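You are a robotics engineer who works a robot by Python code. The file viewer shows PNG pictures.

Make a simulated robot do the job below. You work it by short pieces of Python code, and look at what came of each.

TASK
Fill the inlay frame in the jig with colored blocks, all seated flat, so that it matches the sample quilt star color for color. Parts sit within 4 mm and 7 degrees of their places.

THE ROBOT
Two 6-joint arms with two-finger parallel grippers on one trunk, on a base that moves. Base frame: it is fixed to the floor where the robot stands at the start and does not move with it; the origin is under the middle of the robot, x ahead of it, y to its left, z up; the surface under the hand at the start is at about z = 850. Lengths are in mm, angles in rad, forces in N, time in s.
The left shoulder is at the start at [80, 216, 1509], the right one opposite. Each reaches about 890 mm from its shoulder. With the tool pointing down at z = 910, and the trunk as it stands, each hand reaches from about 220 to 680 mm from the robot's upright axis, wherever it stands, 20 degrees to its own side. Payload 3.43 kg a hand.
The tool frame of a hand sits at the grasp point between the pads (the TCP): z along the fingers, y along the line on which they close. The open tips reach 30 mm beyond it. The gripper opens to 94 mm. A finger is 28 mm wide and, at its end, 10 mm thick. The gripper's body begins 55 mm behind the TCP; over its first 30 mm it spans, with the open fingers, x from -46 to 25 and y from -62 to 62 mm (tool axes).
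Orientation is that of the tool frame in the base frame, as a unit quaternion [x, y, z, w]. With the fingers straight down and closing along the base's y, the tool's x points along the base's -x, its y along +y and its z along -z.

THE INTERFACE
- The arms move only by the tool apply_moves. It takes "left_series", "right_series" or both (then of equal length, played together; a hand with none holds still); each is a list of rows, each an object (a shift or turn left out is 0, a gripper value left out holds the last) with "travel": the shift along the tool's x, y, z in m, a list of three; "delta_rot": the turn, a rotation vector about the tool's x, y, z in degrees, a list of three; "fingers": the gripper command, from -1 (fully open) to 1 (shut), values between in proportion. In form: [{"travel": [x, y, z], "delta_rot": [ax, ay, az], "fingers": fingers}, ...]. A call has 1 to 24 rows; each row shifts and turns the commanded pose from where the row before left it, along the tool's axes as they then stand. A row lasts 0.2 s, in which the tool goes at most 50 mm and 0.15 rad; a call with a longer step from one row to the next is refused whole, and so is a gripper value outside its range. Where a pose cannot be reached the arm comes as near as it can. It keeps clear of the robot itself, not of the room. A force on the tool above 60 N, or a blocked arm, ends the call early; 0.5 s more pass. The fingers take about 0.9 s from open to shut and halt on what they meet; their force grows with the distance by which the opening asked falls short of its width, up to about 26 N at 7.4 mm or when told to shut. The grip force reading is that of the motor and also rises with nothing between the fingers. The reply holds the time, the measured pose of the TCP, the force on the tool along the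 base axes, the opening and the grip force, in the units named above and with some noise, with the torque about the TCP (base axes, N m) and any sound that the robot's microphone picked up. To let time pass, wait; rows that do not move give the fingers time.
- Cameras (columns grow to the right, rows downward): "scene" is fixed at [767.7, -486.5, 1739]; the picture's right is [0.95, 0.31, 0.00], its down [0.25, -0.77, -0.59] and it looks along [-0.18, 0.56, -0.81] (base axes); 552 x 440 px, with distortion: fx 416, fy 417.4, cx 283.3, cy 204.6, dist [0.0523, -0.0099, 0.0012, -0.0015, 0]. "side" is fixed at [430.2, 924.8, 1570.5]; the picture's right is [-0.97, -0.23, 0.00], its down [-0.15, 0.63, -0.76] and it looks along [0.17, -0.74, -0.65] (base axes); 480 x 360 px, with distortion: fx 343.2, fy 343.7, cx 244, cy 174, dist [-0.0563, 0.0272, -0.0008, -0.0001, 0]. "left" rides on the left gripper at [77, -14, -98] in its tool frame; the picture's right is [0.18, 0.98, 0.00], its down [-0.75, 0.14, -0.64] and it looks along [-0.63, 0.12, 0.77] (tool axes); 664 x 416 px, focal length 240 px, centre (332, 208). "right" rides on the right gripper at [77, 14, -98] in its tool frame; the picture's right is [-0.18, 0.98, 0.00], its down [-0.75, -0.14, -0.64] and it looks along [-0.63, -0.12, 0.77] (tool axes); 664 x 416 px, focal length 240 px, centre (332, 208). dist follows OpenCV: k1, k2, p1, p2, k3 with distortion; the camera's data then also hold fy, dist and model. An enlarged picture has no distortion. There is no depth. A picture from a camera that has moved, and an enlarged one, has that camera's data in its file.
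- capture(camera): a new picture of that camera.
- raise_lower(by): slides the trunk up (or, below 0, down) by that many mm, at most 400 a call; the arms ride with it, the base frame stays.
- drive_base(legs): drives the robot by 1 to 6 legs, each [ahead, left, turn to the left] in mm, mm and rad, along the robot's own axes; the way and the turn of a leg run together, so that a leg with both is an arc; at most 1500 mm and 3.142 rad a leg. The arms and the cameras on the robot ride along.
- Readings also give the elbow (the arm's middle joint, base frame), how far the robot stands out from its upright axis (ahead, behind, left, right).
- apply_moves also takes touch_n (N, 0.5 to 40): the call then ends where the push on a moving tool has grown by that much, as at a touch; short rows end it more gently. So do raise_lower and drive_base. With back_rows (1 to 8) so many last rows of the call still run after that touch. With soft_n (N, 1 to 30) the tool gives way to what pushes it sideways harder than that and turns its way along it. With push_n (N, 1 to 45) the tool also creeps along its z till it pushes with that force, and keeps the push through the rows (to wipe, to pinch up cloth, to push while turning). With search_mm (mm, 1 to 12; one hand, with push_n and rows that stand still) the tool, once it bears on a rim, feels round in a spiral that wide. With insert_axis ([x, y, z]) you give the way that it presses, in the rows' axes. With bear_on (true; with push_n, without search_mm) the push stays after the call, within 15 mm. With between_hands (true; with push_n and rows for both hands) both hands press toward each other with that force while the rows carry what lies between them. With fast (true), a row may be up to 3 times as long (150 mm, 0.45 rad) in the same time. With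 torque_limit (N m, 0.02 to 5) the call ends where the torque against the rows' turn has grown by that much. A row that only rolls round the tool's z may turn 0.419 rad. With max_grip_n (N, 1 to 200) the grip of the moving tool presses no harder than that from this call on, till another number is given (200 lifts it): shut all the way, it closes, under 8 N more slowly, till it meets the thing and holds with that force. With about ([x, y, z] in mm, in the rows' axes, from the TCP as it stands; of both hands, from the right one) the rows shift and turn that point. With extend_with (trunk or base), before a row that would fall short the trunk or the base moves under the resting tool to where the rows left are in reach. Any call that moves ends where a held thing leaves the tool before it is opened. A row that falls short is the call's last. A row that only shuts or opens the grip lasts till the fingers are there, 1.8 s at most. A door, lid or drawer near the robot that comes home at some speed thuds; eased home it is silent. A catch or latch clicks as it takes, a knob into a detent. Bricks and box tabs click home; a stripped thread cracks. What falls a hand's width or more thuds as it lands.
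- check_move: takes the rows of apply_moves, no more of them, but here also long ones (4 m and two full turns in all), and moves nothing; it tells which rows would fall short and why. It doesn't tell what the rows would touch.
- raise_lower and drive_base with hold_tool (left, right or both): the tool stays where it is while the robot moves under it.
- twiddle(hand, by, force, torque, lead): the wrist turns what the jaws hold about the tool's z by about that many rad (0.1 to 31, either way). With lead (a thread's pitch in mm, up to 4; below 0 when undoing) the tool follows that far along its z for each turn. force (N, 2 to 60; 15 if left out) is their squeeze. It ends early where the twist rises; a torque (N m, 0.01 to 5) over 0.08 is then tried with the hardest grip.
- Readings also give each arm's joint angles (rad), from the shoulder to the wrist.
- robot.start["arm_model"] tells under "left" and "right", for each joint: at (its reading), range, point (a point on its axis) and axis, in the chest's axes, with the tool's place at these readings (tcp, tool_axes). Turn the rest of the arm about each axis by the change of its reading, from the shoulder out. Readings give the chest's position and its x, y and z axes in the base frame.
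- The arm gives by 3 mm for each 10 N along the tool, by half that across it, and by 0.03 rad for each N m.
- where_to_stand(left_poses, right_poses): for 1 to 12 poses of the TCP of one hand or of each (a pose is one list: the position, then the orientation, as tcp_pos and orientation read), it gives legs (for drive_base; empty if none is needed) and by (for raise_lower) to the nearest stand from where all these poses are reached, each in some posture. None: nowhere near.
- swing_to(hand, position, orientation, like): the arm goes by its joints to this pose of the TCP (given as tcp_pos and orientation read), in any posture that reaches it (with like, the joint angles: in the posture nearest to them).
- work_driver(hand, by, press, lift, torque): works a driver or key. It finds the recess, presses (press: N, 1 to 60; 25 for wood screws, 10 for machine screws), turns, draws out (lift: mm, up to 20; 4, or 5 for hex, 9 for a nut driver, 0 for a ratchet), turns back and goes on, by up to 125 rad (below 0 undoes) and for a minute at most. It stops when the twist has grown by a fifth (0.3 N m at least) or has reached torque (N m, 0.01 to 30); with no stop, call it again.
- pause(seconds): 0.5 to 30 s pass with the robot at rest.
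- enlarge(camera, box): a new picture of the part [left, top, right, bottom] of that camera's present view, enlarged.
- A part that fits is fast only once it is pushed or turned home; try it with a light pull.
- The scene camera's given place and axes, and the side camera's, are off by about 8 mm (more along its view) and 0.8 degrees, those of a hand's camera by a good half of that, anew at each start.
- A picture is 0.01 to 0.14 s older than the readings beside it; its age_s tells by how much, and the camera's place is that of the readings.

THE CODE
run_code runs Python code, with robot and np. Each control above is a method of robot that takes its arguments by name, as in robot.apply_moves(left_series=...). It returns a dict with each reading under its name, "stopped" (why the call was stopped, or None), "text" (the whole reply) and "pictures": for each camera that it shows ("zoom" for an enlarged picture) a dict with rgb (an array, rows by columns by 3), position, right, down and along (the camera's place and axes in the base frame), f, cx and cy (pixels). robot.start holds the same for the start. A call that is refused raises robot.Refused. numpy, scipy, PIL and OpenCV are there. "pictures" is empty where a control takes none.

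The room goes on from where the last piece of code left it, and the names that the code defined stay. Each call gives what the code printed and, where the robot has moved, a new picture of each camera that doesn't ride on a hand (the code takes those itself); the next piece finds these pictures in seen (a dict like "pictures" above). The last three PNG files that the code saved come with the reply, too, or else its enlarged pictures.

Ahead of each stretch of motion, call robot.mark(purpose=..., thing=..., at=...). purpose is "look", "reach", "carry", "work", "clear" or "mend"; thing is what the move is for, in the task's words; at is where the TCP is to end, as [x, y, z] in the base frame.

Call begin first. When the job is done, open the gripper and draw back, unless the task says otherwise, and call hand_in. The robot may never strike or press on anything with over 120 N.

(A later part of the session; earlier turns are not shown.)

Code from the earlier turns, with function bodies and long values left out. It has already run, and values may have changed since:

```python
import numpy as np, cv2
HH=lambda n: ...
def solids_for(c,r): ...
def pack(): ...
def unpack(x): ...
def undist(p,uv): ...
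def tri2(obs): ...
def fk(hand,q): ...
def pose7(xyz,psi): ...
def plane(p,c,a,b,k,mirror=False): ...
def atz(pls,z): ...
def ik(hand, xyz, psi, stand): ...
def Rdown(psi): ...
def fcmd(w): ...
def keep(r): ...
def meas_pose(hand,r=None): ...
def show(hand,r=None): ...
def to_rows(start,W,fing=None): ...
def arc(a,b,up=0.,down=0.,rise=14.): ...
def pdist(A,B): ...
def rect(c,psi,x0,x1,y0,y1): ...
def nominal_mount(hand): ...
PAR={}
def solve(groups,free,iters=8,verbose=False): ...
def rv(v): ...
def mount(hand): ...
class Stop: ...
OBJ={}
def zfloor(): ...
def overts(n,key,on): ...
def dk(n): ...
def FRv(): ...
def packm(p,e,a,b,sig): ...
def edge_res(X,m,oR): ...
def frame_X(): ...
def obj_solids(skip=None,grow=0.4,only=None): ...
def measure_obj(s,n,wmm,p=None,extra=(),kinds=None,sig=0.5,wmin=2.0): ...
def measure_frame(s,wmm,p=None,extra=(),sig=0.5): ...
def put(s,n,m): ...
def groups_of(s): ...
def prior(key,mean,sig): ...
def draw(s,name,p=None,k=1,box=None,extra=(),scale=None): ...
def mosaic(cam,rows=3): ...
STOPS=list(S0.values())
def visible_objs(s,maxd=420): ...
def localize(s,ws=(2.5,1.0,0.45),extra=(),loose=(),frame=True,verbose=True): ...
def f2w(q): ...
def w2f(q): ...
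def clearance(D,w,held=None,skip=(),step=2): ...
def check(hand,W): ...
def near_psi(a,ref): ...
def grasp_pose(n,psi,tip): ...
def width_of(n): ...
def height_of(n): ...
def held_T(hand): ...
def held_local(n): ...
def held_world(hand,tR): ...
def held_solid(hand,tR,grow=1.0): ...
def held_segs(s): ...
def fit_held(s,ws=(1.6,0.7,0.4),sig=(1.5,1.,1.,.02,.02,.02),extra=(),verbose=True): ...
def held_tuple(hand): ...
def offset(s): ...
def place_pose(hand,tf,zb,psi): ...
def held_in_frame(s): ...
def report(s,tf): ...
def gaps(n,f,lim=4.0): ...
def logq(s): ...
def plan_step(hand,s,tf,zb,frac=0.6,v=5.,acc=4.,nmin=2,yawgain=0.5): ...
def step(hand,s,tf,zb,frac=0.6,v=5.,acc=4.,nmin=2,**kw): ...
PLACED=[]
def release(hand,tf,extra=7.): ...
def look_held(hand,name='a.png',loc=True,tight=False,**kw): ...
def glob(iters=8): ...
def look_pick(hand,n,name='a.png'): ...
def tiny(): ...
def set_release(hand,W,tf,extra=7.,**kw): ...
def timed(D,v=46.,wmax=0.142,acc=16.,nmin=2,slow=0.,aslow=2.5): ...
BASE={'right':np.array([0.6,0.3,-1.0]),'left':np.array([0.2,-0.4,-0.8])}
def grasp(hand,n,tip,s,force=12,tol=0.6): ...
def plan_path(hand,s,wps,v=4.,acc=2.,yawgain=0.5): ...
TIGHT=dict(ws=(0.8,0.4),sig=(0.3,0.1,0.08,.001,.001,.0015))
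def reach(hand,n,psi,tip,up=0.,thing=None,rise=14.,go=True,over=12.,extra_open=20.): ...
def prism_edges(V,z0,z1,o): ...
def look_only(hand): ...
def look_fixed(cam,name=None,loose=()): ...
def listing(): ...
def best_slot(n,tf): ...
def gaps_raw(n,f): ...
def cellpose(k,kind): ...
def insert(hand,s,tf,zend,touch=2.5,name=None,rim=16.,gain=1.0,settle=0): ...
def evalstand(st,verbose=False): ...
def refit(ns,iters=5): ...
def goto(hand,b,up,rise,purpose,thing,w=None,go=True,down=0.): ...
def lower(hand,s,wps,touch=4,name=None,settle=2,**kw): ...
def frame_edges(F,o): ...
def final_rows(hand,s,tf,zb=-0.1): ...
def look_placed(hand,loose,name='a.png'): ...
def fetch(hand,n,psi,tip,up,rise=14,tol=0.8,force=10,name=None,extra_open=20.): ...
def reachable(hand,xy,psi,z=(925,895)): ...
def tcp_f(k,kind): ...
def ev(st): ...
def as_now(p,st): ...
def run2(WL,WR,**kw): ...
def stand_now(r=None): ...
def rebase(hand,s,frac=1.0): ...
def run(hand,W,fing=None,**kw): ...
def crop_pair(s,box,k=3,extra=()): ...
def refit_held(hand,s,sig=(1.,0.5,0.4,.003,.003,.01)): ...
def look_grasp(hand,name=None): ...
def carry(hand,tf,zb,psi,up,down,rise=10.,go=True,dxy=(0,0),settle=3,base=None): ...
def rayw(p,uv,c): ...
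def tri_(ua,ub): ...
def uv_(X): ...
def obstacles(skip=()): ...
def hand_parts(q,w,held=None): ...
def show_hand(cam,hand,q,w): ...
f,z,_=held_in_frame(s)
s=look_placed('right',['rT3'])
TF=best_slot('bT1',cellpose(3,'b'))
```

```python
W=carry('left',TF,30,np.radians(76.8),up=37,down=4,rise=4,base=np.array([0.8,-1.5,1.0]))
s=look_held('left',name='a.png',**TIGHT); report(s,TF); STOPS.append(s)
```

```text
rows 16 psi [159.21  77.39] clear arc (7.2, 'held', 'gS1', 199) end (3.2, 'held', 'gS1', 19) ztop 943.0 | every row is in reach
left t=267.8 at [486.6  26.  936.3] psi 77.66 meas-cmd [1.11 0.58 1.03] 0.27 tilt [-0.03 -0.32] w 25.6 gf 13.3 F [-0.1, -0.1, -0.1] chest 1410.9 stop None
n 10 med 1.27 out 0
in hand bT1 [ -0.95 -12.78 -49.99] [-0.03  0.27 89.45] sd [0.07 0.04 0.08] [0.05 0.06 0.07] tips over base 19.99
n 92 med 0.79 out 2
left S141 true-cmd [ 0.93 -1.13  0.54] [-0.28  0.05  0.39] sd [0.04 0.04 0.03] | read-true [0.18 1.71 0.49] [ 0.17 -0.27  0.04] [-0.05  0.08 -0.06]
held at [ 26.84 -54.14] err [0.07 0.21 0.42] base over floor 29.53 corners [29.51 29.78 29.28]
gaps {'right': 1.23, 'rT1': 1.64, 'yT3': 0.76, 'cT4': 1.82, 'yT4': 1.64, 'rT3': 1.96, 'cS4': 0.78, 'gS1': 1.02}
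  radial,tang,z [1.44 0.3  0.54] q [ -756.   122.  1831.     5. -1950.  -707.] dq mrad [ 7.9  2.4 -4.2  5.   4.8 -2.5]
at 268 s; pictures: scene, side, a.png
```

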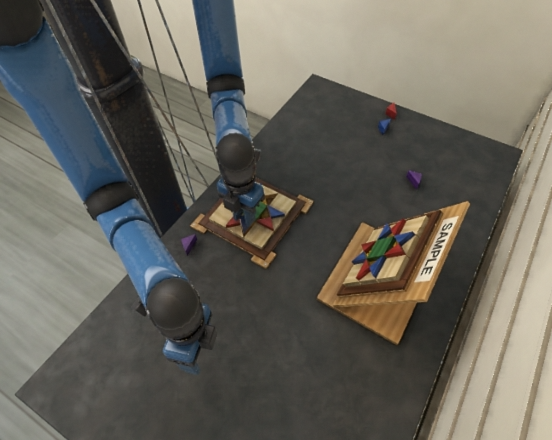

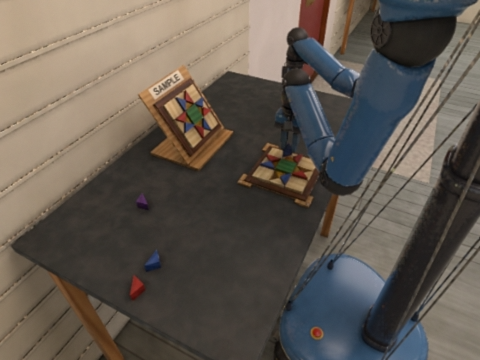

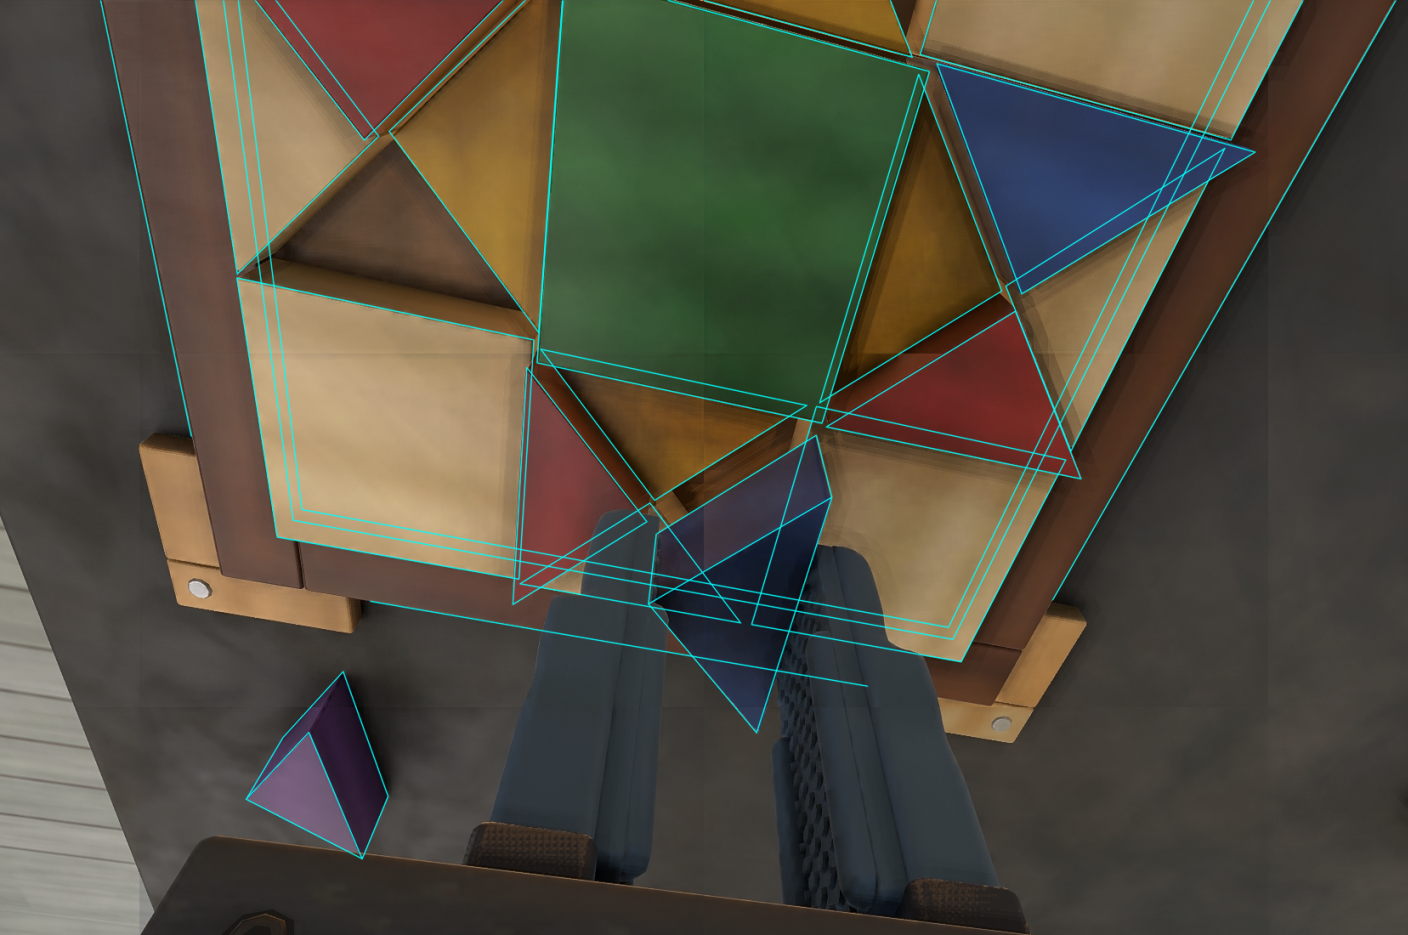

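```python
s=lower('left',s,[(TF+[0,-0.15,0],25),(TF+[0,-0.15,0],18.2)],touch=2.5,v=5,settle=1)
```

```text
path [ -0.14  -0.3  -11.33] -0.17 5
left t=269.3 at [485.7  24.7 923.8] psi 77.66 meas-cmd [ 0.35 -0.42 -0.14] 0.44 tilt [-0.03 -0.32] w 25.6 gf 12.7 F [0.0, -0.4, -0.3] chest 1410.9 stop None
n 10 med 0.67 out 0
in hand bT1 [ -0.92 -12.79 -50.01] [-0.04  0.29 89.45] sd [0.07 0.04 0.08] [0.05 0.06 0.07] tips over base 20.01
n 94 med 0.74 out 7
left S142 true-cmd [ 0.66 -0.93  0.41] [-0.23  0.07  0.56] sd [0.03 0.03 0.03] | read-true [-0.31  0.52 -0.56] [0.23 0.87 0.51] [0.03 0.08 0.01]
held at [ 26.45 -54.27] err [-0.32  0.09  0.43] base over floor 18.05 corners [18.04 18.29 17.82]
gaps {'right': 1.1, 'rT1': 1.45, 'yT3': 0.57, 'cT4': 1.45, 'yT4': 2.04, 'rT3': 2.35, 'cS4': 1.17, 'gS1': 1.15}
  radial,tang,z [1.13 0.15 0.41] q [ -756.   115.  1803.     5. -1915.  -705.] dq mrad [ 8.5  2.6 -4.7  5.   5.1  1.7]
at 269 s; pictures: scene, side, z.png
```

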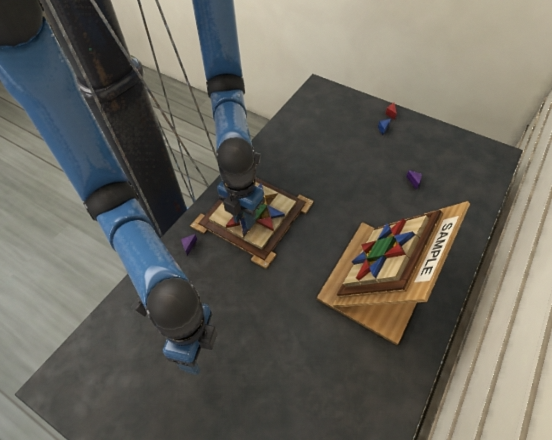

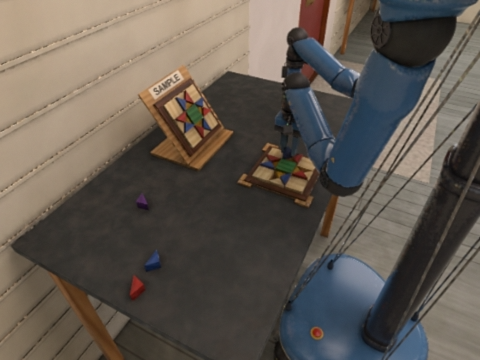

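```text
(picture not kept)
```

```python
s=insert('left',s,TF+[0,-0.1,0],7.0,touch=2.5,gain=0.7,name='a.png',settle=1)
```

```text
insert [ 0.2  -0.15] -0.13 [16.8 15.6 14.2 12.1  9.1  7. ]
left t=271.2 at [485.6  26.3 914.3] psi 77.25 meas-cmd [0.06 1.34 1.41] 0.15 tilt [-0.27 -0.21] w 25.6 gf 12.4 F [-0.3, -0.4, 0.4] chest 1410.9 stop None
n 8 med 0.68 out 0
in hand bT1 [ -0.85 -12.79 -50.01] [-0.03  0.29 89.47] sd [0.08 0.05 0.08] [0.06 0.06 0.07] tips over base 20.01
n 90 med 0.93 out 7
left S143 true-cmd [ 1.02 -0.53  1.11] [-0.2   0.1   0.19] sd [0.03 0.03 0.03] | read-true [-0.97  1.86  0.3 ] [-0.78  0.19  0.32] [-0.02  0.07 -0.02]
held at [ 26.9  -53.92] err [ 0.12  0.54 -0.05] base over floor 7.68 corners [7.69 7.91 7.45]
gaps {'right': 1.45, 'rT1': 1.44, 'yT3': 0.75, 'cT4': 2.17, 'yT4': 1.36, 'rT3': 1.68, 'cS4': 0.94, 'gS1': 0.8}
  radial,tang,z [0.94 0.66 1.11] q [ -754.   108.  1777.     5. -1883.  -716.] dq mrad [10.3  1.5 -2.6  5.   3.1 -6.8]
at 271 s; pictures: scene, side, a.png
```

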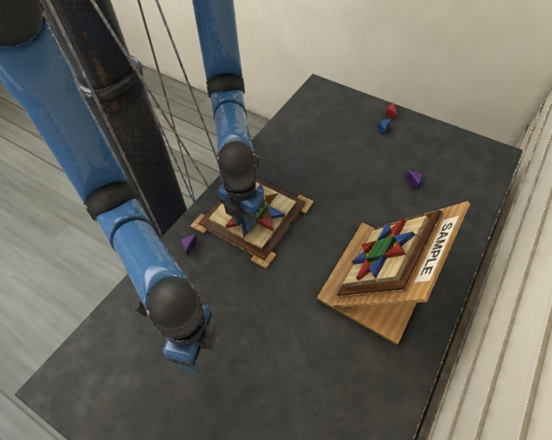

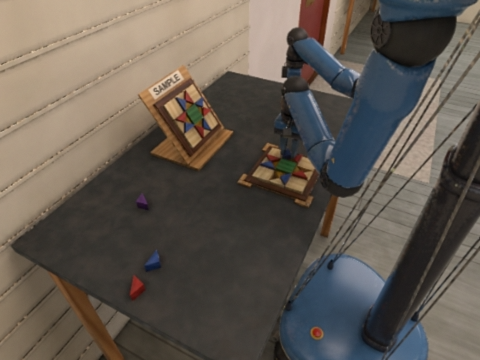

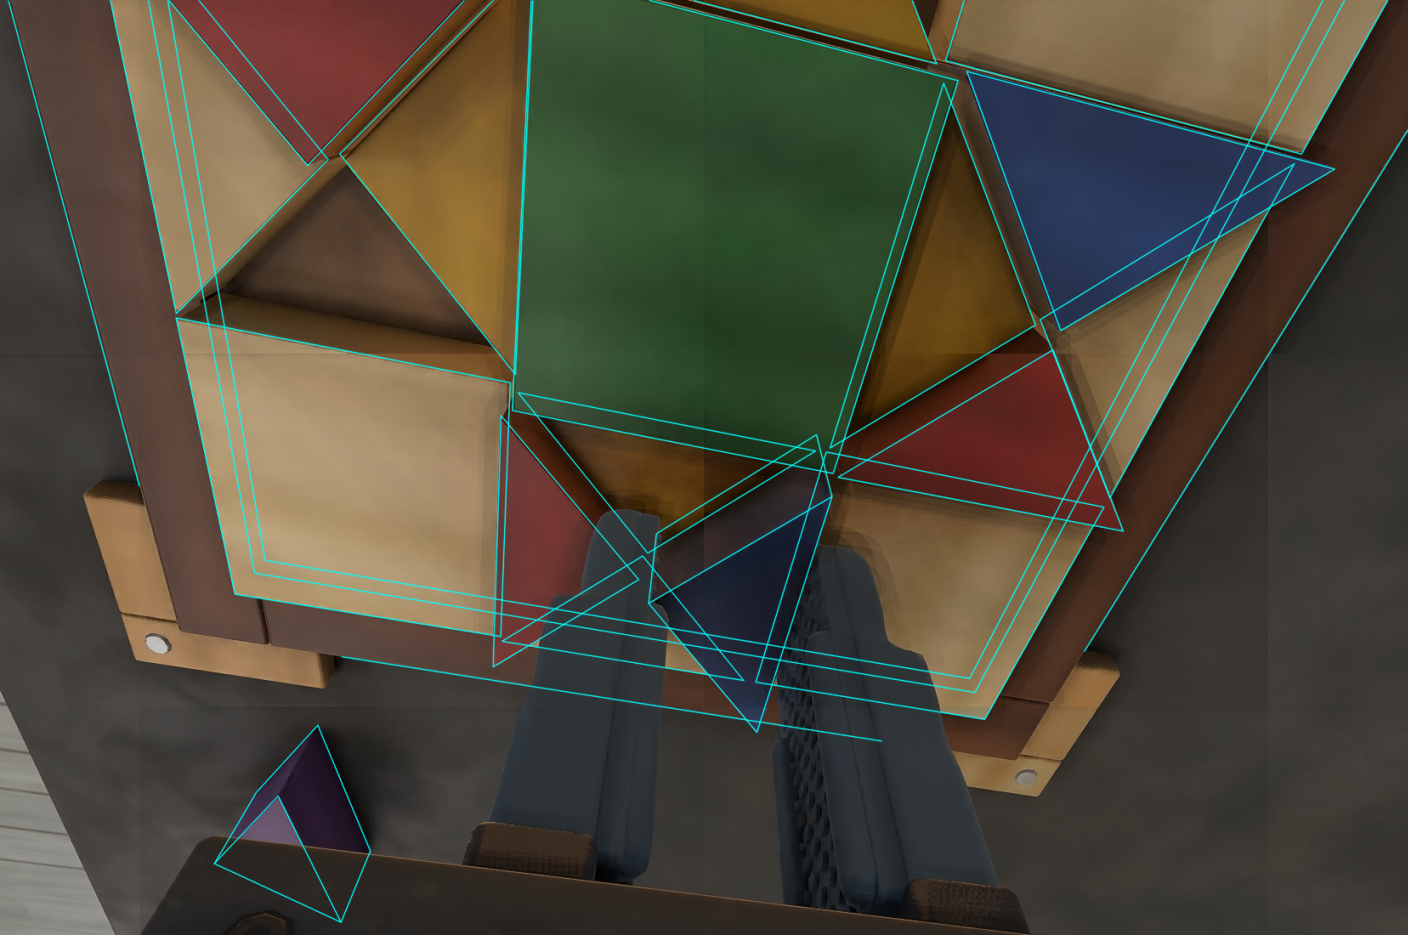

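```python
f,z,_=held_in_frame(s); release('left',f,extra=8)
s=look_placed('left',['bT1'])
BASE['left']=np.array([-1.2,-0.2,-2.3])
W=reach('left','rT2',np.radians(107.2),20.5,up=14,go=False)
```

```text
left t=271.9 at [485.8  26.2 914.1] psi 77.25 meas-cmd [0.26 1.24 1.21] 0.15 tilt [-0.27 -0.21] w 34.5 gf 0.1 F [0.1, 0.6, -0.6] chest 1410.9 stop None
n 106 med 0.88 out 8
left S144 true-cmd [ 1.22 -0.62  0.91] [-0.2   0.1   0.19] sd [0.03 0.02 0.03] | read-true [-0.96  1.86  0.29] [-0.79  0.2   0.3 ] [-0.02  0.08 -0.02]
  radial,tang,z [1.12 0.79 0.91] q [ -754.   110.  1777.     5. -1883.  -716.] dq mrad [10.3  3.5 -2.6  5.   3.1 -6.8]
bT1 at [ 27.26 -53.62] 0.53 {'right': 1.75, 'rT1': 1.74, 'yT3': 0.68, 'cT4': 2.47, 'yT4': 1.24, 'rT3': 1.55, 'cS4': 0.35, 'gS1': 0.5} edges 4 0.87
rows 18 psi [ 77.09 107.19] clear (14.5, 'tip', 'rT2', 199) (14.5, 'tip', 'rT2', 199) at grasp (36.5, 'fing', 'bT2', 0) ztop 937.0 | every row is in reach
at 272 s; pictures: scene, side, a.png
```

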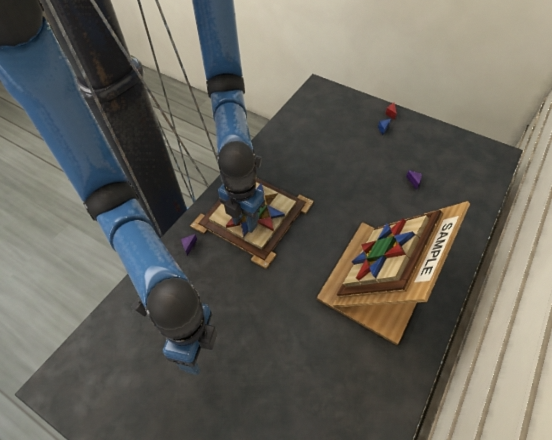

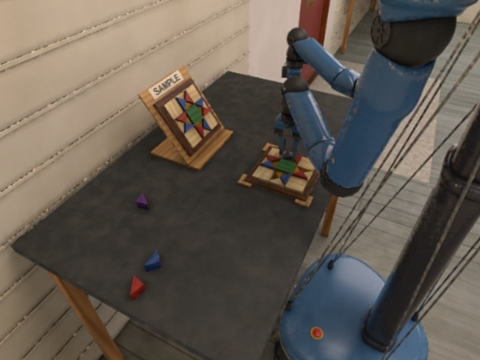

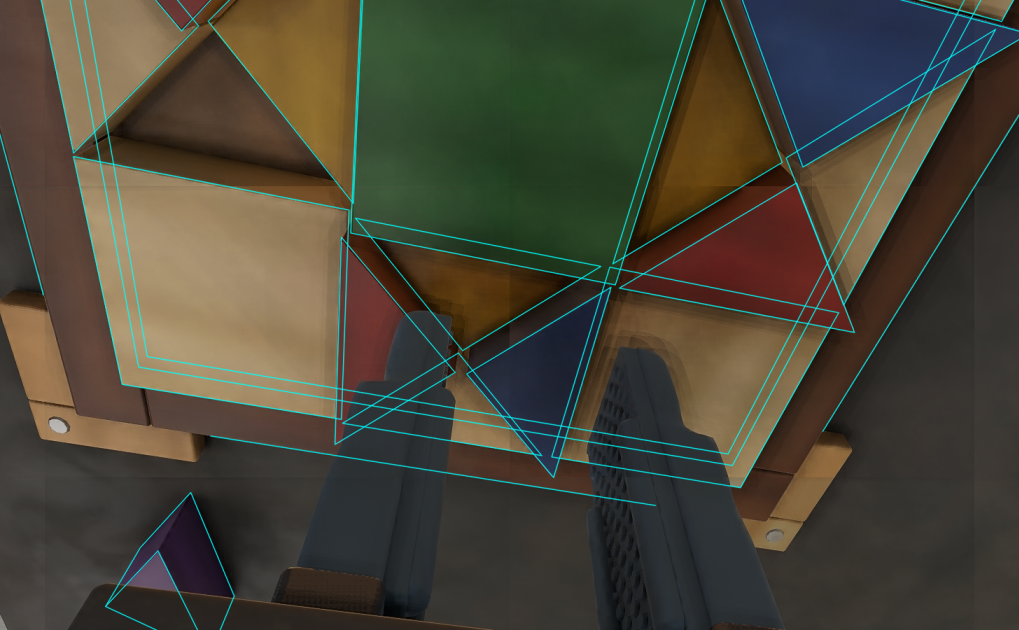

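```python
s=fetch('left','rT2',107.2,20.6,up=12,name='a.png',force=12,tol=0.8)
TF=best_slot('rT2',cellpose(1,'r')); print(TF)
W=carry('left',TF,30,np.radians(76.8),up=35,down=4,rise=4,go=False,base=np.array([0.6,-1.0,0.4]))
```

```text
rows 18 psi [ 77.09 107.19] clear (12.8, 'tip', 'rT3', 0) (12.8, 'tip', 'gS1', 0) at grasp (36.5, 'fing', 'bT2', 0) ztop 935.0 | every row is in reach
left t=275.9 at [755.7 575.3 918.9] psi 107.57 meas-cmd [-0.57  1.14 -1.57] 0.38 tilt [-0.18 -0.44] w 45.3 gf 0.0 F [-0.5, -1.2, 0.5] chest 1410.9 stop None
n 20 med 0.48 out 0
left S145 true-cmd [-1.01  0.65 -3.12] [-0.49  0.09  0.44] sd [0.13 0.21 0.23] | read-true [0.44 0.49 1.55] [0.07 0.43 0.12] [-0.01 -0.02  0.07]
  radial,tang,z [-0.65  1.01 -3.12] q [  754.   417.  1354.     7. -1777. -1693.] dq mrad [  4.8   8.3 -25.4   7.   11.1   4.3]
rT2 moved by [0.06 0.02] 0.33 edges 6 med 1.0
n 20 med 0.76 out 0
left S146 true-cmd [-1.69  0.52 -3.1 ] [-0.48  0.13  0.14] sd [0.12 0.2  0.2 ] | read-true [0.03 0.5  1.31] [-0.81 -0.48 -0.43] [-0.04 -0.01  0.05]
  radial,tang,z [-1.33  1.17 -3.1 ] q [  752.   410.  1312.     7. -1728. -1693.] dq mrad [  3.7   5.8 -21.2   7.    9.4  -2.3]
rT2 moved by [0.16 0.1 ] -0.05 edges 6 med 0.76
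grasp error [-0.74  0.18 -0.38] 0.19
left t=278.7 at [754.7 576.2 900.5] psi 107.57 meas-cmd [-1.56  2.52 -2.98] 0.04 tilt [-0.18 -0.44] w 25.8 gf 10.7 F [0.1, -0.3, 0.0] chest 1410.9 stop None
left S147 true-cmd [-1.44  1.71 -2.59] [-0.47  0.17  0.06] sd [0.42 0.42 0.42] | read-true [-0.12  0.8  -0.4 ] [ 0.12 -0.8   0.4 ] [-0.02 -0.    0.01]
  radial,tang,z [-0.61  2.16 -2.59] q [  754.   412.  1307.     7. -1726. -1693.] dq mrad [  5.7   7.8 -26.2   7.   11.4  -2.3]
z from table -50.72
n 10 med 0.66 out 0
in hand rT2 [ -0.86 -12.84 -50.13] [ 0.11 -0.44 89.76] sd [0.16 0.07 0.27] [0.14 0.15 0.17] tips over base 20.13
slot [26.96 54.3 ] -0.07 {'left': 1.07, 'cS1': 0.96, 'cT3': 1.07, 'yT2': 0.96, 'bT3': 1.44, 'yT4': 1.53, 'bT4': 1.76, 'gS1': 2.15}
[26.96 54.3   3.14]
rows 17 psi [107.52  76.9 ] clear arc (7.8, 'held', 'gS1', 199) end (3.8, 'held', 'gS1', 19) ztop 943.0 | every row is in reach
at 279 s; pictures: scene, side, b.png, a.png
```

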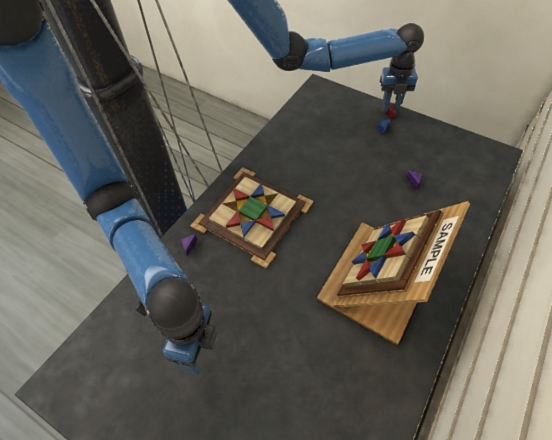

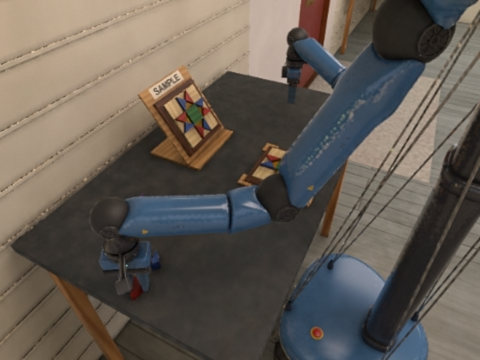

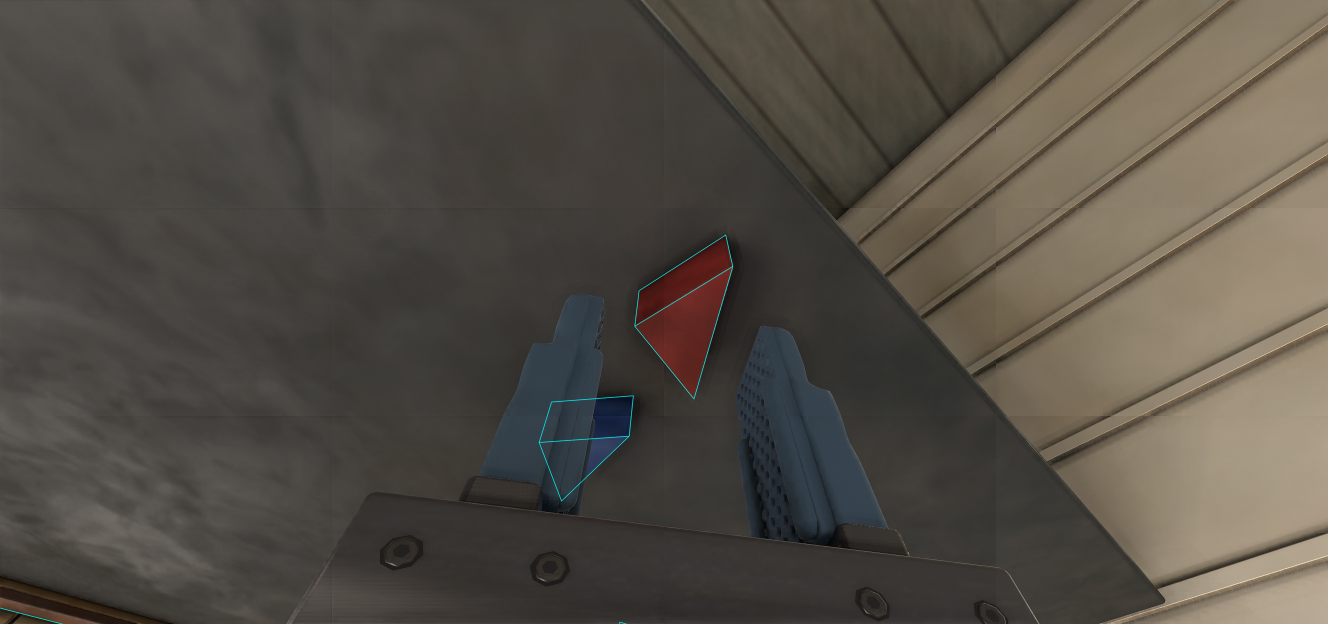

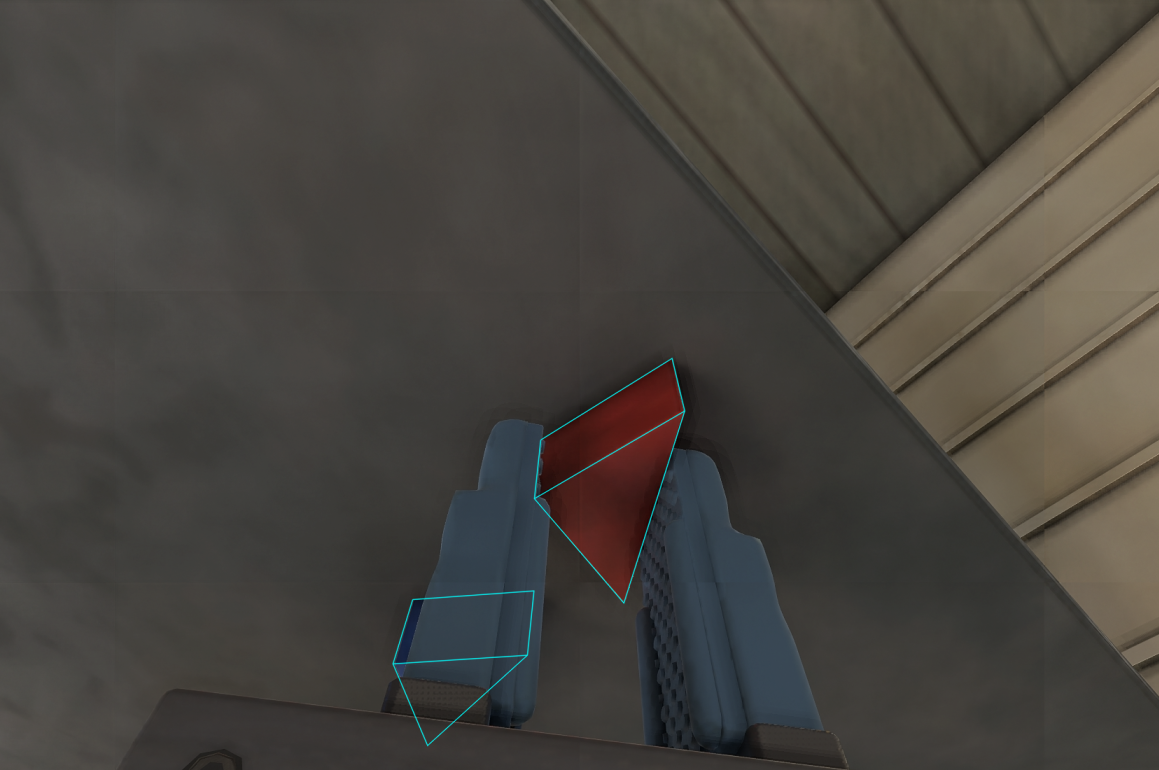

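```python
W=carry('left',TF,30,np.radians(76.8),up=38,down=4,rise=3,base=np.array([0.6,-1.0,0.2]))
s=look_held('left',name='a.png',**TIGHT); report(s,TF); STOPS.append(s)
```

```text
rows 17 psi [107.52  76.9 ] clear arc (8.0, 'held', 'gS1', 199) end (4.0, 'held', 'gS1', 19) ztop 944.0 | every row is in reach
left t=282.8 at [512.8 130.9 936.3] psi 77.50 meas-cmd [2.05 0.22 0.07] 0.60 tilt [-0.11 -0.23] w 25.8 gf 10.8 F [-0.1, 0.1, 0.6] chest 1410.9 stop None
n 10 med 1.41 out 0
in hand rT2 [ -0.65 -12.85 -50.18] [ 0.09 -0.41 89.81] sd [0.07 0.04 0.08] [0.05 0.06 0.07] tips over base 20.18
n 76 med 0.8 out 1
left S148 true-cmd [ 0.98 -1.11  0.87] [-0.17  0.03  0.58] sd [0.05 0.05 0.05] | read-true [ 1.07  1.33 -0.8 ] [ 0.31  0.28 -1.32] [-0.02  0.11  0.07]
held at [27.38 54.47] err [0.42 0.17 0.63] base over floor 30.63 corners [30.66 30.52 30.73]
gaps {'left': 0.89, 'cS1': 0.26, 'cT3': 1.16, 'yT2': 1.2, 'bT3': 1.24, 'yT4': 1.64, 'bT4': 1.98, 'gS1': 2.32}
  radial,tang,z [1.48 0.02 0.87] q [ -525.   -70.  2056.     3. -1984.  -939.] dq mrad [10.3  5.4 -5.8  3.   2.4  2.6]
at 283 s; pictures: scene, side, a.png
```

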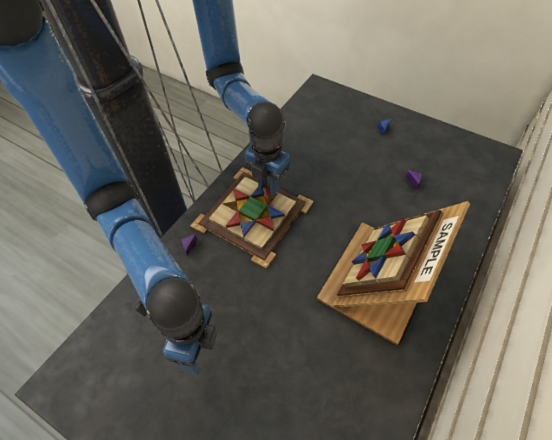

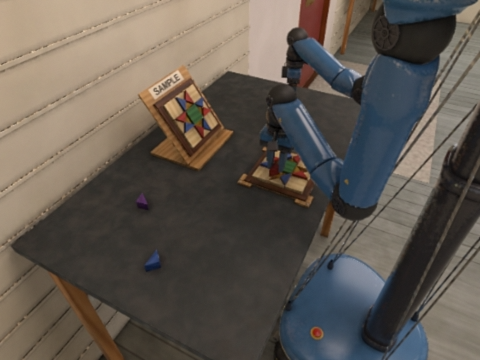

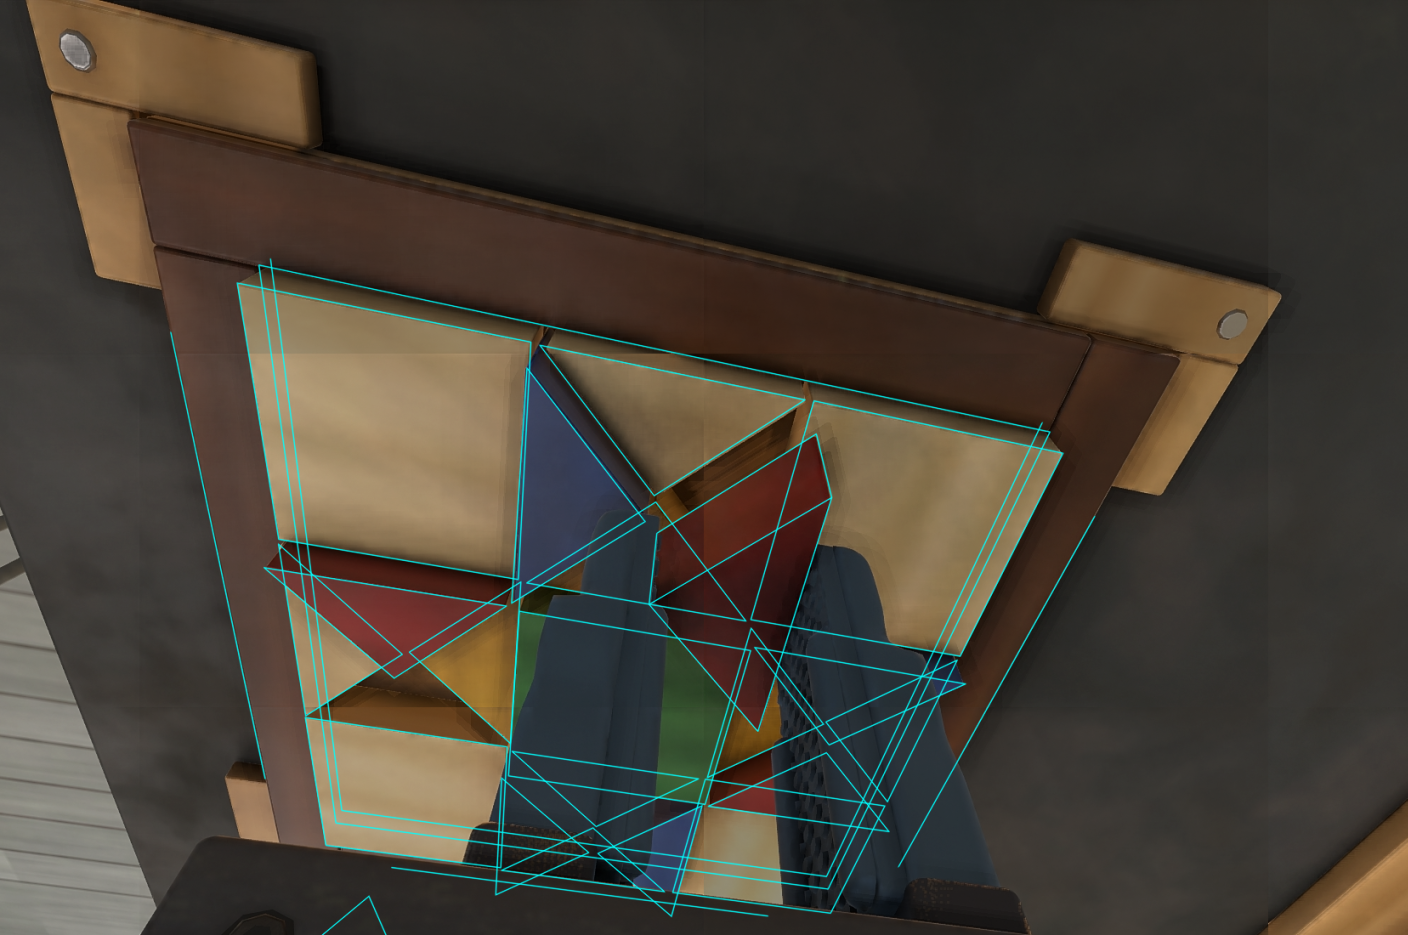

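```python
e=np.array([0.2,-0.05,0])
s=lower('left',s,[(TF+e,25),(TF+e,18.2)],touch=2.5,v=5,settle=1)
```

```text
path [ -0.24  -0.09 -12.43] -0.38 5
left t=284.2 at [511.7 129.4 925.1] psi 76.93 meas-cmd [ 1.2  -1.19  1.3 ] 0.40 tilt [-0.11 -0.23] w 25.8 gf 11.2 F [-0.1, 0.0, 0.5] chest 1410.9 stop None
n 10 med 0.86 out 1
in hand rT2 [ -0.86 -12.75 -50.19] [ 0.07 -0.39 89.9 ] sd [0.07 0.04 0.08] [0.06 0.06 0.07] tips over base 20.19
n 66 med 0.7 out 0
left S149 true-cmd [ 0.97 -1.58  1.25] [-0.21  0.06  0.47] sd [0.05 0.04 0.05] | read-true [0.22 0.39 0.04] [-0.82  0.02  0.36] [-0.09  0.16 -0.05]
held at [27.13 53.51] err [ 0.18 -0.79  0.23] base over floor 18.57 corners [18.61 18.49 18.64]
gaps {'left': 1.86, 'cS1': 0.68, 'cT3': 1.79, 'yT2': 0.47, 'bT3': 1.16, 'yT4': 1.25, 'bT4': 1.69, 'gS1': 1.36}
  radial,tang,z [ 1.84 -0.3   1.25] q [ -527.   -79.  2025.     3. -1946.  -946.] dq mrad [ 9.1  6.4 -6.6  3.   0.2  1.4]
at 284 s; pictures: scene, side, z.png
```

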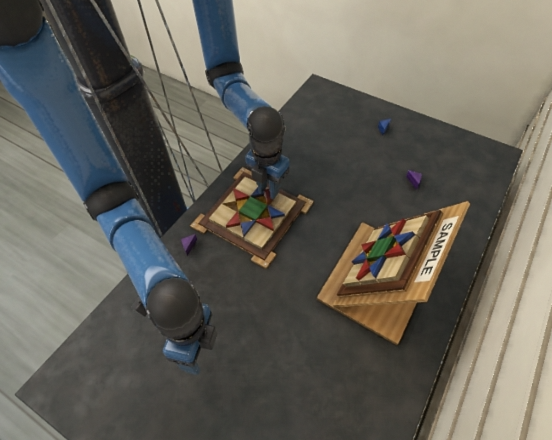

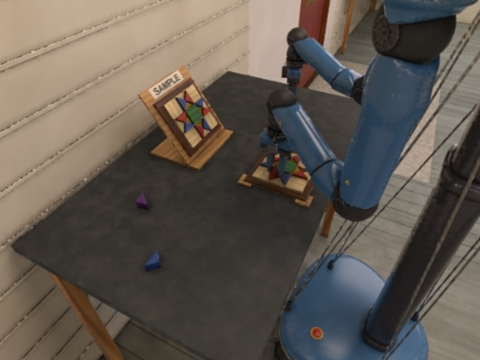

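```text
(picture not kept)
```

```python
s=insert('left',s,TF,6.7,touch=2.5,gain=0.5,name='a.png',settle=1)
```

```text
insert [0.   0.41] -0.0 [17.7 16.8 15.6 14.2 12.   8.9  6.7]
left t=286.0 at [511.7 131.1 912.6] psi 76.93 meas-cmd [1.19 0.1  0.66] 0.40 tilt [-0.11 -0.23] w 25.8 gf 10.9 F [-0.5, -0.1, -0.4] chest 1410.9 stop None
n 8 med 1.2 out 0
in hand rT2 [ -0.72 -12.68 -50.21] [ 0.07 -0.37 89.89] sd [0.08 0.05 0.08] [0.06 0.06 0.08] tips over base 20.21
n 62 med 0.77 out 1
left S150 true-cmd [ 1.28 -0.78  1.08] [-0.17  0.07  0.45] sd [0.04 0.04 0.04] | read-true [-0.08  0.89 -0.42] [ 0.68  1.44 -0.61] [-0.05 -0.01 -0.01]
held at [27.08 54.92] err [0.12 0.62 0.2 ] base over floor 6.5 corners [6.55 6.42 6.59]
gaps {'left': 0.44, 'cS1': 0.75, 'cT3': 0.76, 'yT2': 1.44, 'bT3': 1.68, 'yT4': 1.59, 'bT4': 2.22, 'gS1': 2.77}
  radial,tang,z [1.43 0.45 1.08] q [ -524.   -89.  1997.     5. -1908.  -951.] dq mrad [11.2  5.2 -5.3  5.   0.1 -2.8]
at 286 s; pictures: scene, side, a.png
```

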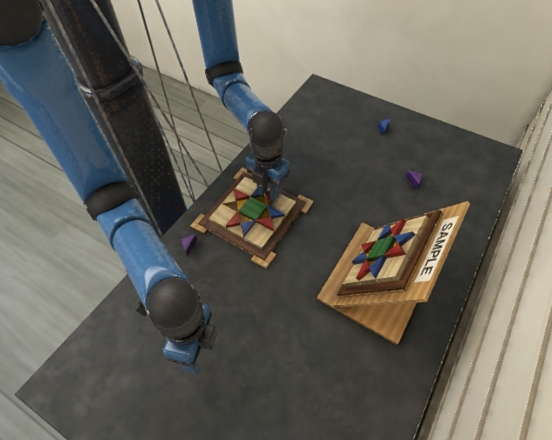

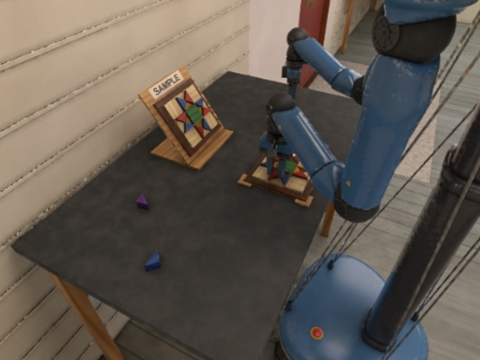

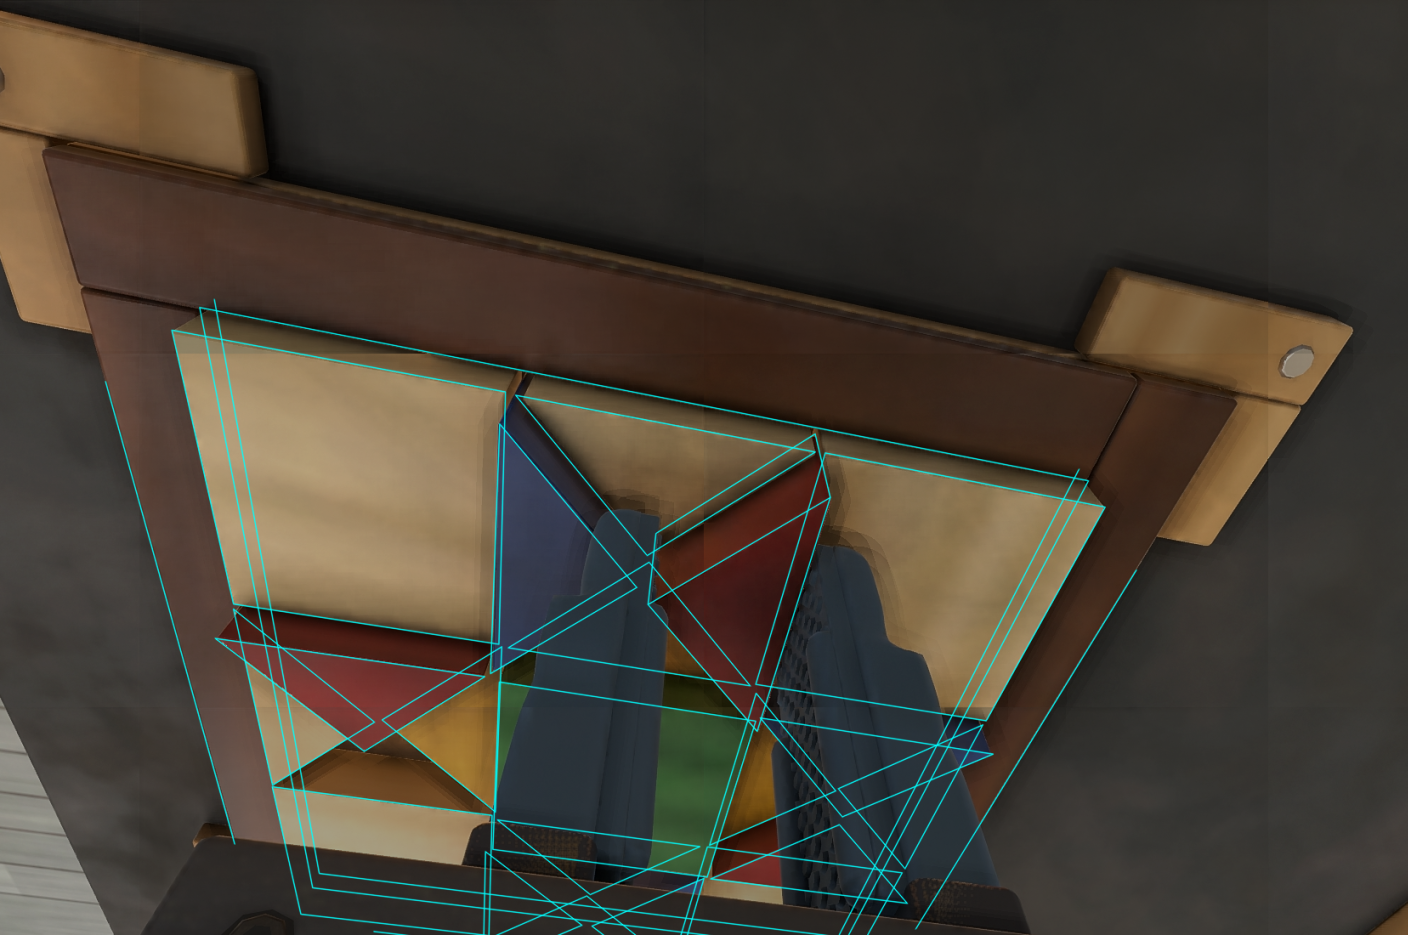

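```python
f,z,_=held_in_frame(s)
W=plan_path('left',s,[(f+[-0.05,-0.35,0],z+0.1)],v=2)[-1:]
set_release('left',W,f+[0,-0.5,0],extra=8)
s=look_placed('left',['rT2'])
print(PAR[OBJ['bT2'][0]],np.degrees(PAR[OBJ['bT2'][0]][2]))
BASE['left']=np.array([-1.3,0.4,-2.8])
W=reach('left','bT2',np.radians(79.4),20.5,up=12,go=False)
```

```text
path [-0.13 -0.33  0.1 ] 0.0 1
left t=286.4 at [512.  130.5 912.7] psi 76.93 meas-cmd [ 1.62 -0.17  0.66] 0.40 tilt [-0.11 -0.23] w 25.8 gf 10.5 F [-0.6, 0.4, -0.5] chest 1410.9 stop None
left t=287.2 at [512.  130.4 912.4] psi 76.93 meas-cmd [ 1.62 -0.27  0.36] 0.40 tilt [-0.11 -0.23] w 33.4 gf 0.0 F [-0.4, 0.0, -0.5] chest 1410.9 stop None
n 76 med 0.75 out 1
left S151 true-cmd [ 0.79 -1.    0.43] [-0.15  0.06  0.47] sd [0.04 0.04 0.04] | read-true [ 0.83  0.73 -0.06] [-0.26  0.63 -0.08] [0.01 0.02 0.03]
  radial,tang,z [ 1.27 -0.06  0.43] q [ -527.   -89.  1995.     3. -1906.  -948.] dq mrad [ 9.2  4.7 -7.1  3.   2.5 -0.7]
rT2 at [26.7  54.31] 0.36 {'left': 1.05, 'cS1': 1.02, 'cT3': 0.85, 'yT2': 0.67, 'bT3': 1.49, 'yT4': 1.59, 'bT4': 1.45, 'gS1': 2.16} edges 5 0.72
[757.75 499.15   2.96] 169.38436794672583
rows 14 psi [76.52 79.38] clear (11.9, 'tip', 'rT2', 0) (11.9, 'tip', 'rT2', 0) at grasp (99,) ztop 934.0 | every row is in reach
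at 287 s; pictures: scene, side, a.png
```

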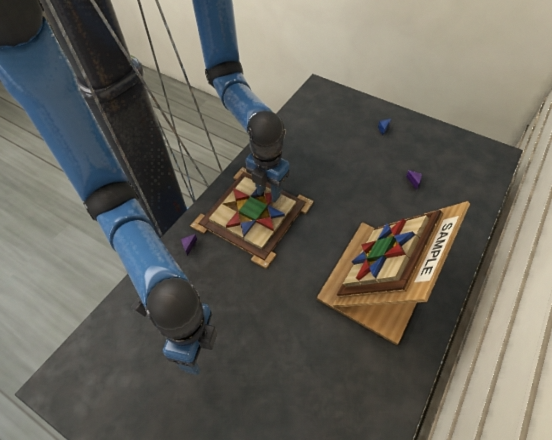

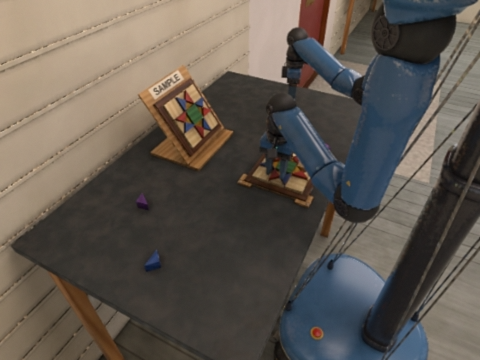

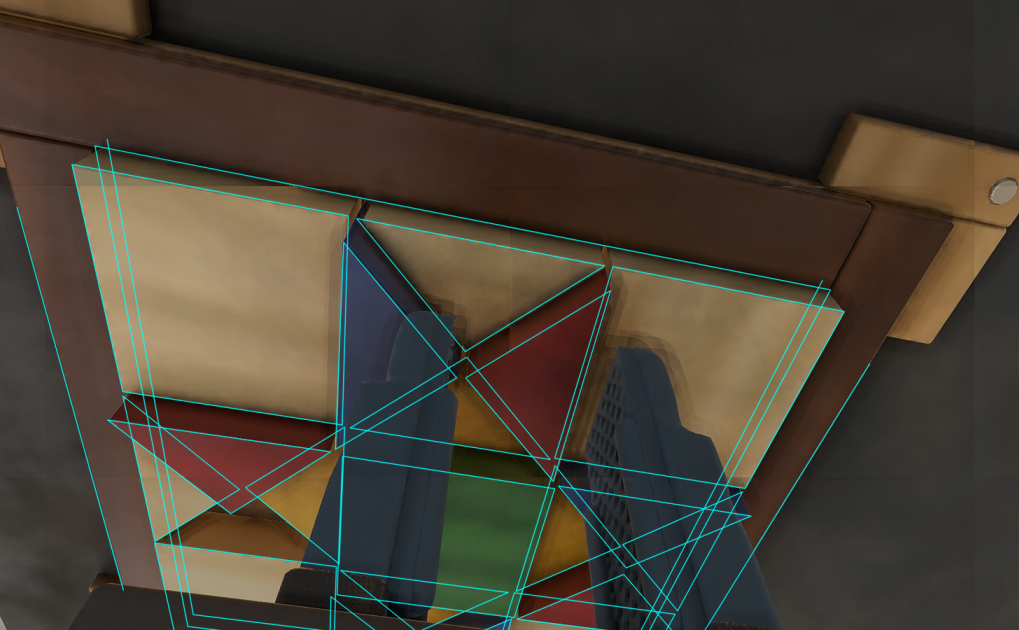

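```python
s=fetch('left','bT2',79.4,20.6,up=12,name='a.png',force=12,tol=0.8)
refit(PLACED); TF=best_slot('bT2',cellpose(2,'b')); print(TF)
W=carry('left',TF,30,np.radians(-13.2),up=37,down=4,rise=3,go=False,base=np.array([0.9,-1.3,0.9]))
```

```text
rows 14 psi [76.52 79.38] clear (11.9, 'tip', 'rT2', 0) (11.9, 'tip', 'rT2', 0) at grasp (99,) ztop 934.0 | every row is in reach
left t=290.3 at [745.6 503.4 918.9] psi 79.45 meas-cmd [-0.67  2.26 -2.07] 0.07 tilt [-0.37 -0.45] w 45.5 gf 0.0 F [0.1, 0.3, -0.6] chest 1410.9 stop None
n 12 med 0.87 out 0
left S152 true-cmd [-0.96  1.99 -2.76] [-0.36  0.36  0.05] sd [0.41 0.41 0.25] | read-true [0.29 0.27 0.69] [-0.17 -0.17  0.57] [ 0.09  0.05 -0.01]
  radial,tang,z [-0.35  2.18 -2.76] q [  620.   314.  1513.     3. -1834. -2051.] dq mrad [  6.5   6.2 -20.3   3.    7.1  -4. ]
bT2 moved by [0.75 0.65] 0.18 edges 6 med 0.86
n 12 med 0.56 out 0
left S153 true-cmd [-0.26  1.   -2.67] [-0.33  0.32  0.4 ] sd [0.41 0.41 0.22] | read-true [0.51 0.34 1.52] [-0.51 -0.41  0.91] [ 0.05 -0.03  0.01]
  radial,tang,z [ 0.04  1.03 -2.67] q [  616.   311.  1463.     3. -1780. -2040.] dq mrad [  3.2   8.1 -22.5   3.    8.4   3.2]
bT2 moved by [-0.   -0.43] -0.04 edges 6 med 0.57
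grasp error [0.87 0.23 0.11] 0.44
left t=293.5 at [747.5 503.  900.4] psi 79.86 meas-cmd [ 0.65  2.04 -3.15] 0.30 tilt [-0.51 -0.28] w 25.7 gf 12.8 F [0.2, 0.2, -0.2] chest 1410.9 stop None
left S154 true-cmd [ 0.1   1.43 -2.72] [-0.27  0.43  0.36] sd [0.42 0.42 0.42] | read-true [ 0.55  0.61 -0.44] [-0.55 -0.61  0.44] [ 0.   -0.04  0.04]
  radial,tang,z [ 0.5   1.34 -2.72] q [  616.   314.  1457.     3. -1780. -2040.] dq mrad [  3.2  11.1 -28.5   3.    8.4   3.2]
z from table -50.66
n 10 med 0.78 out 0
in hand bT2 [ -0.35 -12.84 -50.18] [ 0.13 -0.43 89.99] sd [0.17 0.07 0.27] [0.14 0.15 0.18] tips over base 20.18
slot [-53.91 -26.06] 0.24 {'near': 1.46, 'yT1': 1.37, 'cT2': 0.76, 'rT1': 2.11, 'yT3': 2.0, 'cS3': 0.7, 'rT4': 0.77, 'gS1': 2.47}
[-53.91 -26.06   1.57]
rows 17 psi [ 79.56 -13.01] clear arc (7.3, 'held', 'gS1', 199) end (3.3, 'held', 'rT4', 19) ztop 943.0 | every row is in reach
at 293 s; pictures: scene, side, b.png, a.png
```

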